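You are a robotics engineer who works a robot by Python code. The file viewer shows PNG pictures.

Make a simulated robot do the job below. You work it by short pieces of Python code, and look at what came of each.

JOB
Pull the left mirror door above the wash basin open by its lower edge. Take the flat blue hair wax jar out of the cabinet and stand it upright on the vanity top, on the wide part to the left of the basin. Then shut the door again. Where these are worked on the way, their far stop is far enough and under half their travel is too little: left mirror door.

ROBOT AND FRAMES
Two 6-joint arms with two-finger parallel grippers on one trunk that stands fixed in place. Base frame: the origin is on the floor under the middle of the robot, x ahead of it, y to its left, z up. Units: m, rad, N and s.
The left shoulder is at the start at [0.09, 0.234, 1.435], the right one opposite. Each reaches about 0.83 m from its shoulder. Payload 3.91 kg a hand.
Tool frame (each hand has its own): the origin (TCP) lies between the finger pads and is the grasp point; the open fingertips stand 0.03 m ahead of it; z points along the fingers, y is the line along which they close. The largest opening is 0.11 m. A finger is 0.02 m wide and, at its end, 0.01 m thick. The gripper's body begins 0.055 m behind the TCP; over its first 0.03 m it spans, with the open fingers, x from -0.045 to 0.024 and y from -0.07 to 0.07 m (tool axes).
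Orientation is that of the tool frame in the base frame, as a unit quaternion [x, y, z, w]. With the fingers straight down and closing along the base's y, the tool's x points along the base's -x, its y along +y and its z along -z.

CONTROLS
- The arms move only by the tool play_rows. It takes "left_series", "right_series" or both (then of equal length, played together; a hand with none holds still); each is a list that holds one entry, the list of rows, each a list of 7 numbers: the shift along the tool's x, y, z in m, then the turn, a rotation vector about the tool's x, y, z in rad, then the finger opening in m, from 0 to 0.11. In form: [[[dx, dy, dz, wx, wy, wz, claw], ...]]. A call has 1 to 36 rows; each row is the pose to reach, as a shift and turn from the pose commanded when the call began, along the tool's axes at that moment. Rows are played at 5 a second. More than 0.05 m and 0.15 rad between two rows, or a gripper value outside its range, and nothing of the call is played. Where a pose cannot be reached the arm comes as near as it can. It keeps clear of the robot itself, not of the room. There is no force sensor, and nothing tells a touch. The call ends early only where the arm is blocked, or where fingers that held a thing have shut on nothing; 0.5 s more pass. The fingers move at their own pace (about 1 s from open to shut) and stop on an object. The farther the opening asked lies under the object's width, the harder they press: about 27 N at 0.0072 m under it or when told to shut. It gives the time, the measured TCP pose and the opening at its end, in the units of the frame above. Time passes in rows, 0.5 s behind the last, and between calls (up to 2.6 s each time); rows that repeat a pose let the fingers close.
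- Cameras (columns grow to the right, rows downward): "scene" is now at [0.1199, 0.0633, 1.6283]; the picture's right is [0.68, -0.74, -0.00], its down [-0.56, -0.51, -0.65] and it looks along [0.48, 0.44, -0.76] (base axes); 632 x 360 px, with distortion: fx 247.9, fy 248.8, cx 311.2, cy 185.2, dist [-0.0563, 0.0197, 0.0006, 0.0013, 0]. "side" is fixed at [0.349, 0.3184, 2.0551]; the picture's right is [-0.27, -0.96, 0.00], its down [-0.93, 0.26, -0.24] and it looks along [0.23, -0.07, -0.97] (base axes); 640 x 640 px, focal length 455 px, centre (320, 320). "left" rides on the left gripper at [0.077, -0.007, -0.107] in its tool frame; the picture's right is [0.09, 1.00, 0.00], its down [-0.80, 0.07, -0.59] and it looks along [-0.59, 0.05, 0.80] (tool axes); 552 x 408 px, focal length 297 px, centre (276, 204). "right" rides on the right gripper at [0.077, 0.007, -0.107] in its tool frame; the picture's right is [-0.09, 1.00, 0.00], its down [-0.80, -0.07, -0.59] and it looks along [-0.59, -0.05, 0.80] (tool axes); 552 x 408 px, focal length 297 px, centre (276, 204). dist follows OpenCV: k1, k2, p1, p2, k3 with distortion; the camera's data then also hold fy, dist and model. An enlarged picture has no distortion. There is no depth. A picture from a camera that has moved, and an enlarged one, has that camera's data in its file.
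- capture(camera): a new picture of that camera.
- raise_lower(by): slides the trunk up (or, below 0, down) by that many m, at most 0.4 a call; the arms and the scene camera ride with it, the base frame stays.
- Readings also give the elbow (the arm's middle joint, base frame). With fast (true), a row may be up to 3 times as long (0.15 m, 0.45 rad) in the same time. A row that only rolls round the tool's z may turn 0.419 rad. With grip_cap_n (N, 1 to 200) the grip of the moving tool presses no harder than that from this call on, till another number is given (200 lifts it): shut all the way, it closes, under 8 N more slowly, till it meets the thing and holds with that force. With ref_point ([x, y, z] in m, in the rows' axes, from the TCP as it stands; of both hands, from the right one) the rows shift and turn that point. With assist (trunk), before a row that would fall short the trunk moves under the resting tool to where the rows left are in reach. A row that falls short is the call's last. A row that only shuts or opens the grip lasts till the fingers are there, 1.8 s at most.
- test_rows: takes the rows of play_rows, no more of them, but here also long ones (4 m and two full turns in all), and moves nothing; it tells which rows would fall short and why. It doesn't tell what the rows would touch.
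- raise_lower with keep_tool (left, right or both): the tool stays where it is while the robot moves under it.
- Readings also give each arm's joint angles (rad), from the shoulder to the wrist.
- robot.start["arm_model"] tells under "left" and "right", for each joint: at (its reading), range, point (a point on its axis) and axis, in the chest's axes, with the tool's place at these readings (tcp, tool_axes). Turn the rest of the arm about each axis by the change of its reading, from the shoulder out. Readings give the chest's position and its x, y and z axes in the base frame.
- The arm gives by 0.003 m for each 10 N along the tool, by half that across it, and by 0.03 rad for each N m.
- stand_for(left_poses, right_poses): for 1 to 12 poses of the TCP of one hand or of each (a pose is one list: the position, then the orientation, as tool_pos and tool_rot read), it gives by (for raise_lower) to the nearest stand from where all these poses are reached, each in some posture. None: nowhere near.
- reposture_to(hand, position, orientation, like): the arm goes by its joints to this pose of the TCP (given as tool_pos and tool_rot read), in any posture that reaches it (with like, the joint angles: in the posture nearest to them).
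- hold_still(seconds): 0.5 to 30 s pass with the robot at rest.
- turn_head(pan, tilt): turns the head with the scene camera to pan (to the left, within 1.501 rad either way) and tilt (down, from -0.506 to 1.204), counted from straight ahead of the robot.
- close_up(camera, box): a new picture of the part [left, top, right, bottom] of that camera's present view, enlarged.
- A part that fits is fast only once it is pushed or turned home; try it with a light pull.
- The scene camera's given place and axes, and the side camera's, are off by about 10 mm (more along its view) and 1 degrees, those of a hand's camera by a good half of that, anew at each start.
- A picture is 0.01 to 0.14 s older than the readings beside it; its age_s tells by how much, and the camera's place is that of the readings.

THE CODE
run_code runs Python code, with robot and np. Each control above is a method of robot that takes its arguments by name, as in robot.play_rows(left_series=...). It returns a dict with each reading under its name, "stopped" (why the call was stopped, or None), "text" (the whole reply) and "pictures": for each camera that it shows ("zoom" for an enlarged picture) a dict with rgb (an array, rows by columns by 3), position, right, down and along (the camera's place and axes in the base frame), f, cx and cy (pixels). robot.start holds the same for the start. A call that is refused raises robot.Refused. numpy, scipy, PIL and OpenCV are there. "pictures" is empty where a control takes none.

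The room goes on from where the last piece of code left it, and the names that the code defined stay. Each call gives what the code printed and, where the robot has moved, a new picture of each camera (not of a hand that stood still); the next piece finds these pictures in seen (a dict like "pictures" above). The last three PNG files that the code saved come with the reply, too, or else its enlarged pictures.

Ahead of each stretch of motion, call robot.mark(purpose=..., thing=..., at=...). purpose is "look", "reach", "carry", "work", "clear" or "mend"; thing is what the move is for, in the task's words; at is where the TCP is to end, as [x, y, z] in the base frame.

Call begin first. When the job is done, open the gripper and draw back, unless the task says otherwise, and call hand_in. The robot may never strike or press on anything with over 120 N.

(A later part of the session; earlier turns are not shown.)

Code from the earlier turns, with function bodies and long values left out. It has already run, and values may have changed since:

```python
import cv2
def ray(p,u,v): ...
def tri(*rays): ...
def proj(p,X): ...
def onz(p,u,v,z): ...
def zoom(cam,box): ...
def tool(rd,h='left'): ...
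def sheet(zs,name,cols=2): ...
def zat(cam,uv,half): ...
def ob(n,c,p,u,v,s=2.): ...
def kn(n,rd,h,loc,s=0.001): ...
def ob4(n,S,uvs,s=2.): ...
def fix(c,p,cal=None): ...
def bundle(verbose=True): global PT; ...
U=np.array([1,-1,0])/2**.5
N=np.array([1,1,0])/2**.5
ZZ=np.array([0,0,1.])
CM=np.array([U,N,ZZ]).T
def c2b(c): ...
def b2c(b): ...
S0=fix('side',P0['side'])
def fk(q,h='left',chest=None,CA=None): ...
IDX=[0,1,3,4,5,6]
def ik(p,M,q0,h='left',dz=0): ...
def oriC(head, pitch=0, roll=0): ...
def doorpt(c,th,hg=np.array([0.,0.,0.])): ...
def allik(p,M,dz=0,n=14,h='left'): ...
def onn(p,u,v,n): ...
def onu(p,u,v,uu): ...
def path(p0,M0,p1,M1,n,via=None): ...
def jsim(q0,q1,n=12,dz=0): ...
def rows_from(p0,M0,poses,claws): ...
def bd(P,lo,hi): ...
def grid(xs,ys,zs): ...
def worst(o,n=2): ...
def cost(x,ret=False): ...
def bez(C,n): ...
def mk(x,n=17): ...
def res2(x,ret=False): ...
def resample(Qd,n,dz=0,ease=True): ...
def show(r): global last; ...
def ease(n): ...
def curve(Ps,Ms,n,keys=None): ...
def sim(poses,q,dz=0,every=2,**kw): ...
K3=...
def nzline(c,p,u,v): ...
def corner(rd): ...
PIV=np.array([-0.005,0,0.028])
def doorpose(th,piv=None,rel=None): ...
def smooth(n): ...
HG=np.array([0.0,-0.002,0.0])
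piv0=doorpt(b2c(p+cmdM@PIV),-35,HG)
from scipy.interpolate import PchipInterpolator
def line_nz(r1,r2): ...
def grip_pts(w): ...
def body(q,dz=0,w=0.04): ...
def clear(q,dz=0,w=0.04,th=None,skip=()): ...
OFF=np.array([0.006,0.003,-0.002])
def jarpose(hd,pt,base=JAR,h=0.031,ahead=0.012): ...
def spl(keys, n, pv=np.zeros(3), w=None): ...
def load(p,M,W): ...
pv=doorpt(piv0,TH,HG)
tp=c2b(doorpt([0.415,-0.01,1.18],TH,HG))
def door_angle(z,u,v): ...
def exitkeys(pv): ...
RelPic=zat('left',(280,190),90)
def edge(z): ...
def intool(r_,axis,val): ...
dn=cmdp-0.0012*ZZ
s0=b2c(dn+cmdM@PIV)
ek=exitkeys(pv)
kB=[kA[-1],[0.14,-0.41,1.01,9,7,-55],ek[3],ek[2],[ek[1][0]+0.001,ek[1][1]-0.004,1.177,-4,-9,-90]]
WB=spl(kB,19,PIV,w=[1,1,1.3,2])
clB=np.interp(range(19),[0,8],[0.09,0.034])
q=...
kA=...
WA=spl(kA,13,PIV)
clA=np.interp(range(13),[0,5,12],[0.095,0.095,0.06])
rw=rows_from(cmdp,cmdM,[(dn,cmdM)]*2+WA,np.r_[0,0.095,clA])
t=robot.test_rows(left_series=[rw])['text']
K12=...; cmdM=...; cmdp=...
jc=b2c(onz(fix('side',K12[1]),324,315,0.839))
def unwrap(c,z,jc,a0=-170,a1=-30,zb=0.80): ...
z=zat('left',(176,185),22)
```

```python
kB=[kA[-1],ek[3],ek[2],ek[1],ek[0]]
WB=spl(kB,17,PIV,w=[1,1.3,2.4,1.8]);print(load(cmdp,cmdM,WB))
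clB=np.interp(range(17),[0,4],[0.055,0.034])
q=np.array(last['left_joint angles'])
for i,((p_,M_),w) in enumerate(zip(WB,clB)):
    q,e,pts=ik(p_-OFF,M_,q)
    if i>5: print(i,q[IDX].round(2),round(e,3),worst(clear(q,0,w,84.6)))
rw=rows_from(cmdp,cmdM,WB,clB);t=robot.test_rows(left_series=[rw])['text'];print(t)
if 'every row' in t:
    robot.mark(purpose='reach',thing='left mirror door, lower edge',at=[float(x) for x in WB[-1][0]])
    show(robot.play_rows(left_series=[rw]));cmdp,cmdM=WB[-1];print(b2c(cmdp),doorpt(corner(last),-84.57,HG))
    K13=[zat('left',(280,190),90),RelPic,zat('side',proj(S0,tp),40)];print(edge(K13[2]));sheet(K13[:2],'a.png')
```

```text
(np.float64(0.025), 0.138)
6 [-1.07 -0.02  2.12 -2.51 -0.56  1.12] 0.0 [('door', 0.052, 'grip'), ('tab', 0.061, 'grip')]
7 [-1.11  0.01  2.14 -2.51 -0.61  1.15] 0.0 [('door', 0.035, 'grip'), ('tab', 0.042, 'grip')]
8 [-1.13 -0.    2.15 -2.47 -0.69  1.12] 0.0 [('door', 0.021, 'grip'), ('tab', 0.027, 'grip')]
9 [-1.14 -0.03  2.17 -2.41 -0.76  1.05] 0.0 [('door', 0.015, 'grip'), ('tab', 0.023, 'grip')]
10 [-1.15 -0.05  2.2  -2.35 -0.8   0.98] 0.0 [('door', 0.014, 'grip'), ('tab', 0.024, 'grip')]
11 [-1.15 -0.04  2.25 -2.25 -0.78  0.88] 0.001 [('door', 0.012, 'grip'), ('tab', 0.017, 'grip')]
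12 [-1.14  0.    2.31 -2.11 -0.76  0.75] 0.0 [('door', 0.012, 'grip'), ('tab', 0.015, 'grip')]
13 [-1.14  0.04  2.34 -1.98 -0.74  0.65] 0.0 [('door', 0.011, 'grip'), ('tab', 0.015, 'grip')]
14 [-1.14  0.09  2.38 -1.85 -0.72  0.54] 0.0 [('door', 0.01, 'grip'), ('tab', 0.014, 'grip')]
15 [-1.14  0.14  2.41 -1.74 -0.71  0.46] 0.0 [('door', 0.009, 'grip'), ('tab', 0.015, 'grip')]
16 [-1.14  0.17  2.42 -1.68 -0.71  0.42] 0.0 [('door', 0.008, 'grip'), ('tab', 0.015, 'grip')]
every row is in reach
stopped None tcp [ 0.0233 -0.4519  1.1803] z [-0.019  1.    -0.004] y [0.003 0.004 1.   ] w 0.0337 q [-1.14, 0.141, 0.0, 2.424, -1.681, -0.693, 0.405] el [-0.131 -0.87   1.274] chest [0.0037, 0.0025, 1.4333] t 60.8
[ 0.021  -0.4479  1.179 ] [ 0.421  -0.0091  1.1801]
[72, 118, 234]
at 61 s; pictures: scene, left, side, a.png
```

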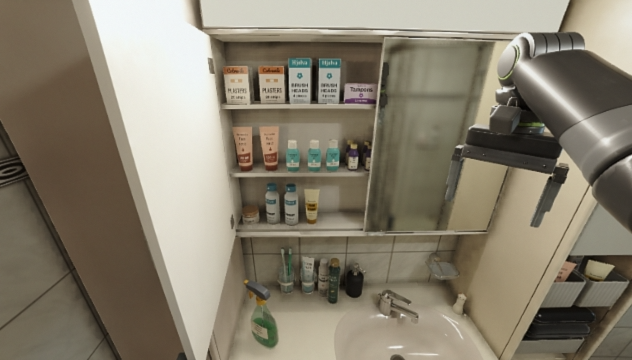

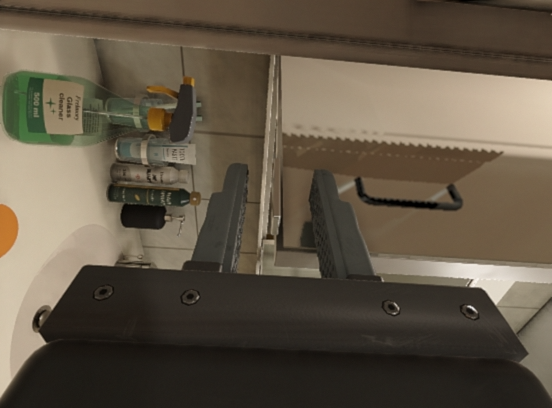

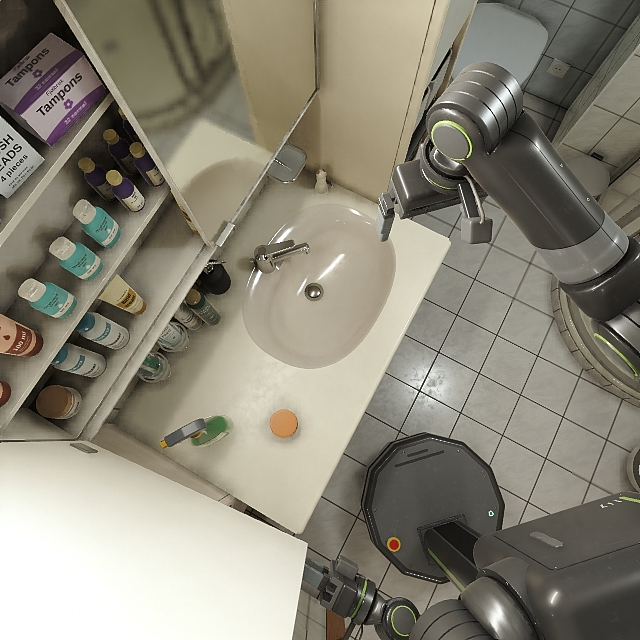

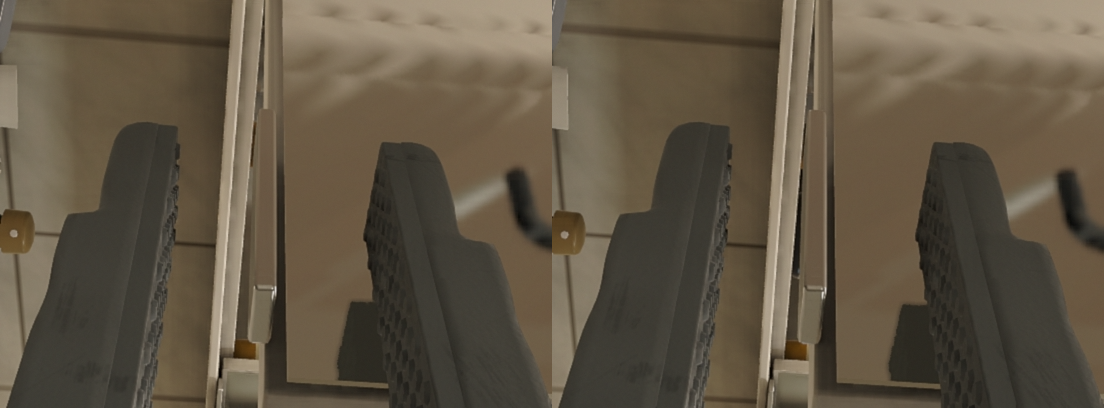

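```python
relc=PchipInterpolator([0,30,47,56,72,80,85],[-20,-22,-26,-30,-52.4,-73,-86])
def closepose(t): return doorpose(t,piv=piv0+np.array([0.0025*(np.cos(np.radians(t))-np.cos(np.radians(85))),0,0]),rel=float(relc(max(t,0))))
WC=[closepose(t) for t in 85-82*smooth(33)];print(load(cmdp,cmdM,WC))
rw=rows_from(cmdp,cmdM,WC,0.0);t=robot.test_rows(left_series=[rw])['text'];print(t)
if 'every row' in t:
    show(robot.play_rows(left_series=[[[0,0,0,0,0,0,0.0]]]))
    if 0.002<last['left_width']<0.006:
        robot.mark(purpose='work',thing='left mirror door',at=[float(x) for x in closepose(0)[0]])
        show(robot.play_rows(left_series=[rw]));cmdp,cmdM=WC[-1];print(b2c(cmdp),corner(last))
        K14=[zat('left',(280,170),70),zat('side',(214,270),32),zat('right',(490,135),50)];sheet(K14,'a.png')
```

```text
(np.float64(0.026), 0.071)
every row is in reach
stopped None tcp [ 0.0227 -0.4523  1.1791] z [-0.02   1.    -0.003] y [0.005 0.004 1.   ] w 0.004 q [-1.14, 0.14, 0.0, 2.423, -1.688, -0.691, 0.41] el [-0.132 -0.867  1.276] chest [0.0038, 0.0027, 1.4331] t 61.7
stopped None tcp [ 0.4248 -0.0658  1.1787] z [-0.304  0.953 -0.003] y [-0.001  0.002  1.   ] w 0.004 q [0.716, 0.147, 0.0, 0.932, -1.374, -1.173, -0.063] el [ 0.257 -0.444  1.188] chest [0.0089, 0.0025, 1.4326] t 68.7
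[ 0.423  -0.0632  1.179 ] [ 0.4252 -0.0341  1.1786]
at 69 s; pictures: scene, right, left, side, a.png
```

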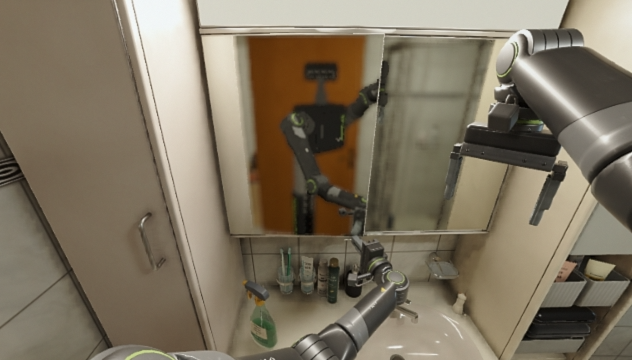

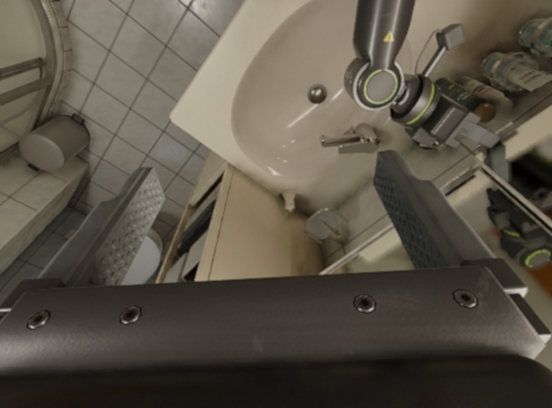

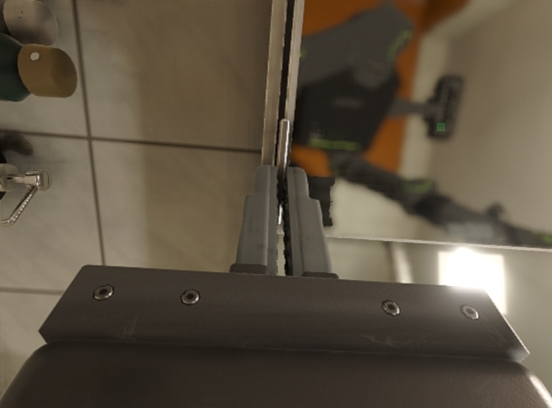

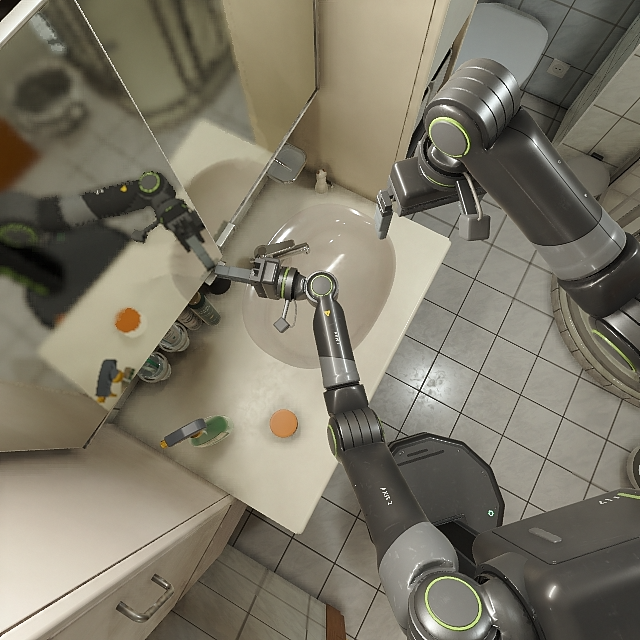

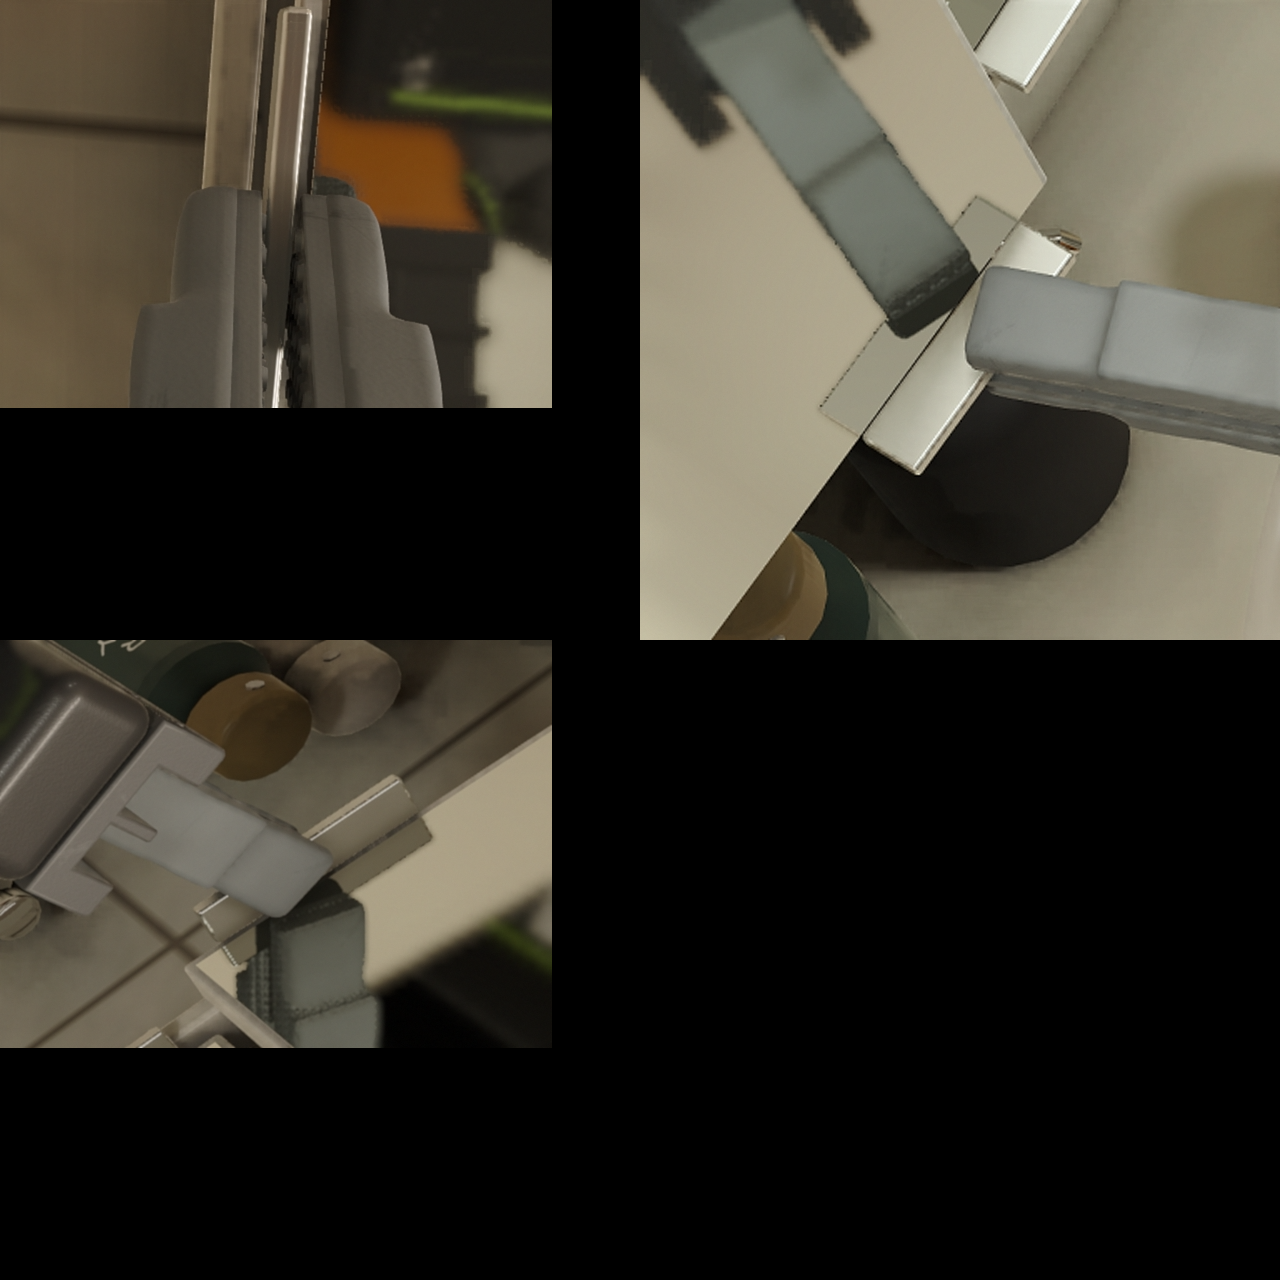

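```python
Sk=fix('side',K14[1]);a=b2c(onz(Sk,279,470,1.1804));b=b2c(onz(Sk,436,252,1.1804));print(a,b)
d=np.interp(0.425,[a[0],b[0]],[-0.0158-a[1],-0.0154-b[1]]);print(d,corner(last)[1]+d)
tgt=cmdp+CM@np.array([0.0018,d+0.0008,0]);Mt=oriC(-18,0,-90)
W=curve([cmdp,tgt],[cmdM,Mt],5)
show(robot.play_rows(left_series=[rows_from(cmdp,cmdM,W,0.0)]));cmdp,cmdM=W[-1];print(b2c(cmdp),corner(last))
K15=[zat('side',(210,268),28),K3[2]];sheet(K15,'a.png')
```

```text
[ 0.3831 -0.0406  1.1804] [ 0.4387 -0.0439  1.1804]
0.027613796690503397 -0.006533109677381143
stopped None tcp [ 0.4261 -0.0381  1.1794] z [-0.321  0.947 -0.   ] y [ 0. -0.  1.] w 0.004 q [0.813, 0.182, 0.0, 0.73, -1.388, -1.155, 0.047] el [ 0.274 -0.422  1.211] chest [0.0085, 0.0015, 1.4329] t 69.9
[ 0.4248 -0.0348  1.179 ] [ 0.426  -0.0065  1.1794]
at 70 s; pictures: scene, left, side, a.png
```

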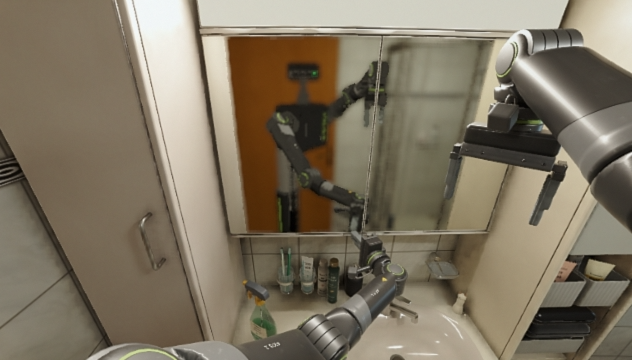

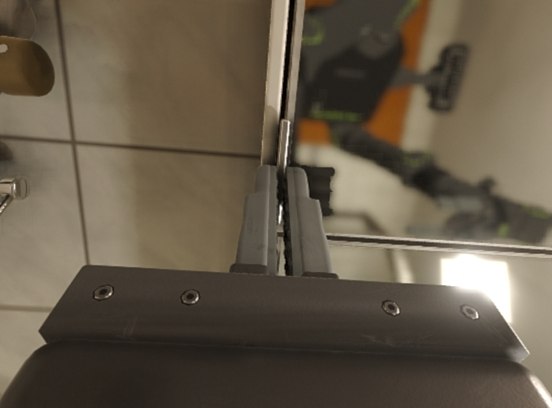

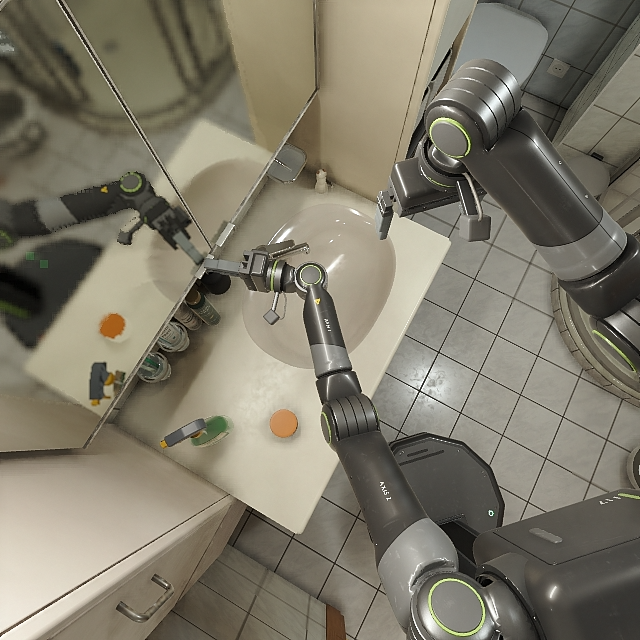

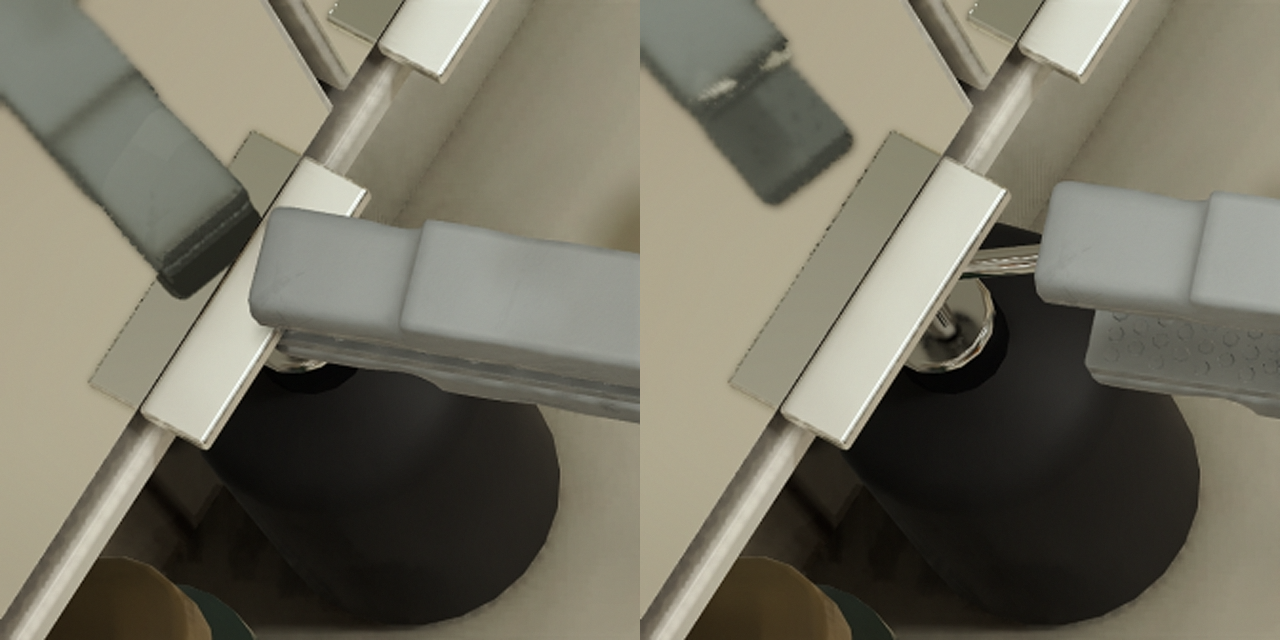

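```python
tgt=cmdp-0.15*N+0.01*U
W=curve([cmdp,tgt],[cmdM,oriC(-10,0,-90)],9)
rw=rows_from(cmdp,cmdM,[(cmdp,cmdM)]+W,np.r_[0.03,np.linspace(0.035,0.11,9)]);t=robot.test_rows(left_series=[rw])['text'];print(t)
if 'every row' in t:
    robot.mark(purpose='clear',thing='left mirror door',at=[float(x) for x in tgt])
    show(robot.play_rows(left_series=[rw]))
    sheet([zat('side',(210,268),28),K3[2],zoom('side',[110,260,390,540])],'a.png',3)
```

```text
every row is in reach
stopped None tcp [ 0.4366 -0.1865  1.1785] z [-0.177  0.984 -0.003] y [0.003 0.003 1.   ] w 0.11 q [0.436, -0.082, 0.0, 1.419, -1.487, -1.107, -0.304] el [ 0.243 -0.55   1.122] chest [0.0068, 0.0014, 1.4314] t 73.0
at 73 s; pictures: scene, left, side, a.png
```

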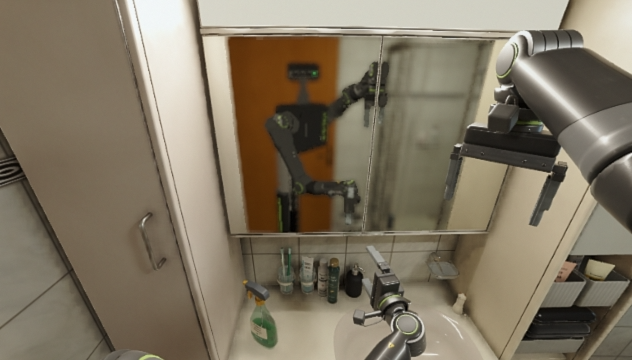

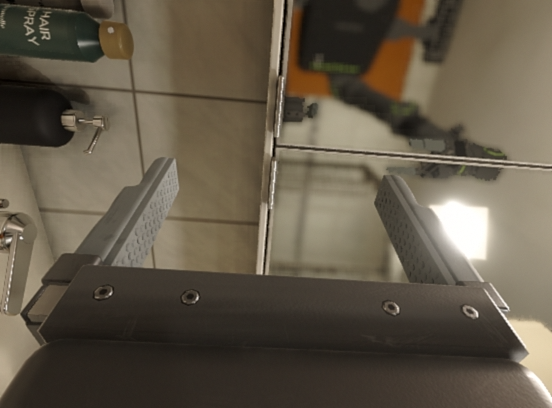

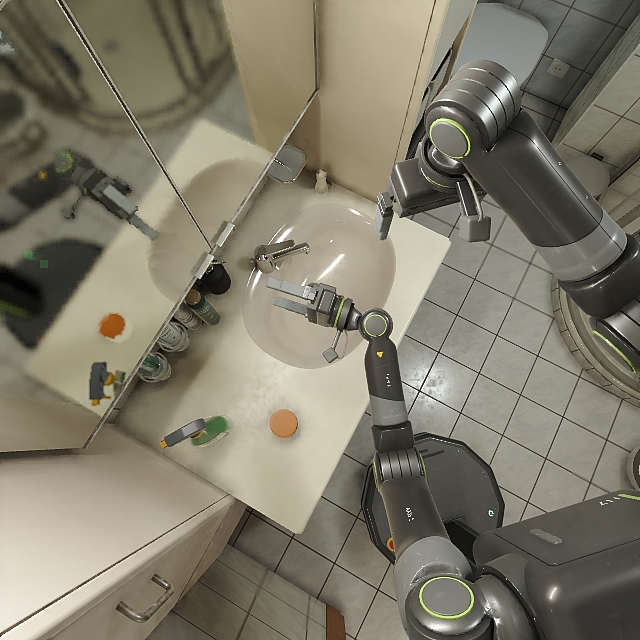

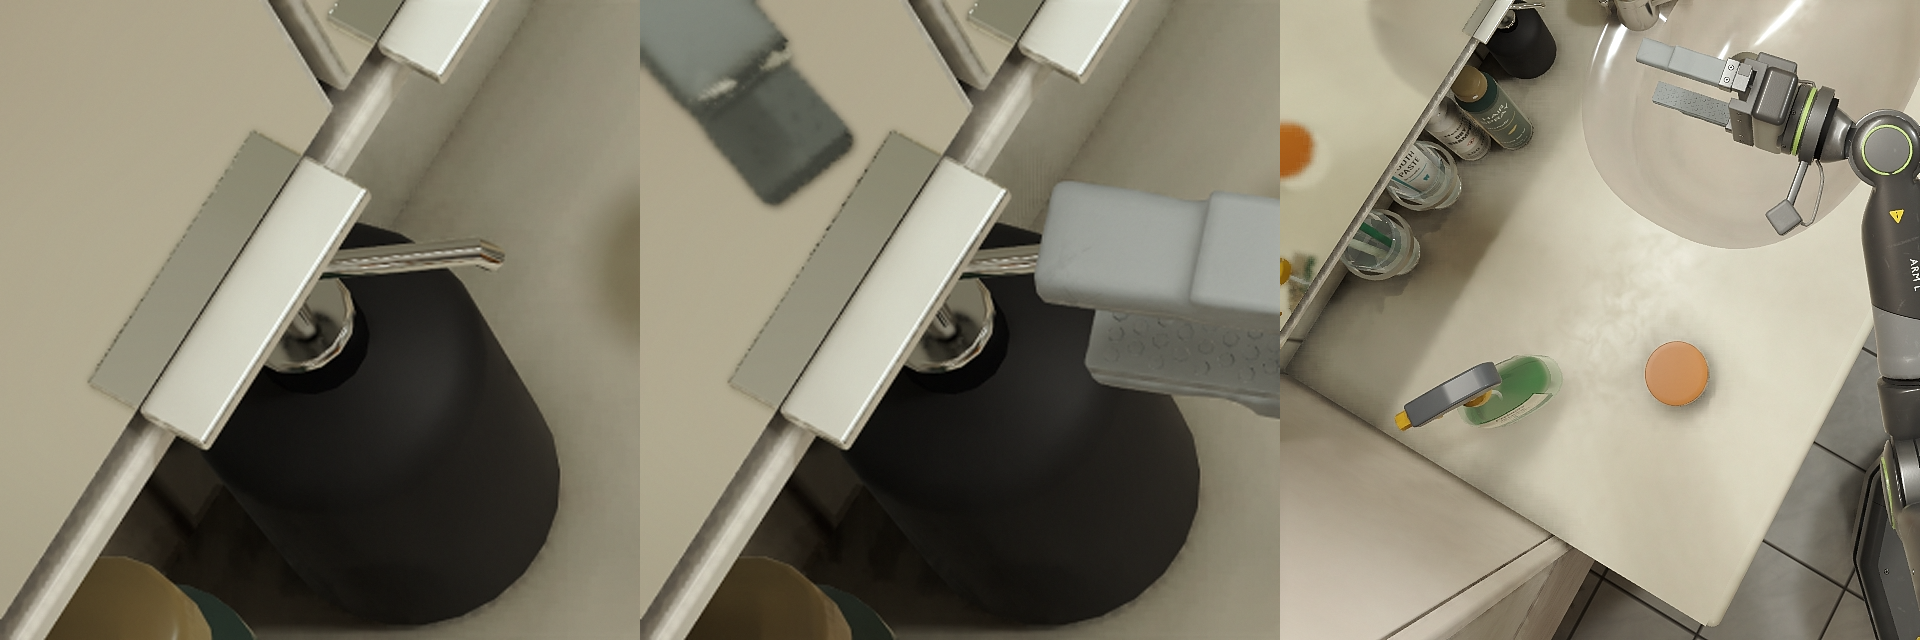

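Request:
hand_in()

```text
Handed in.
```

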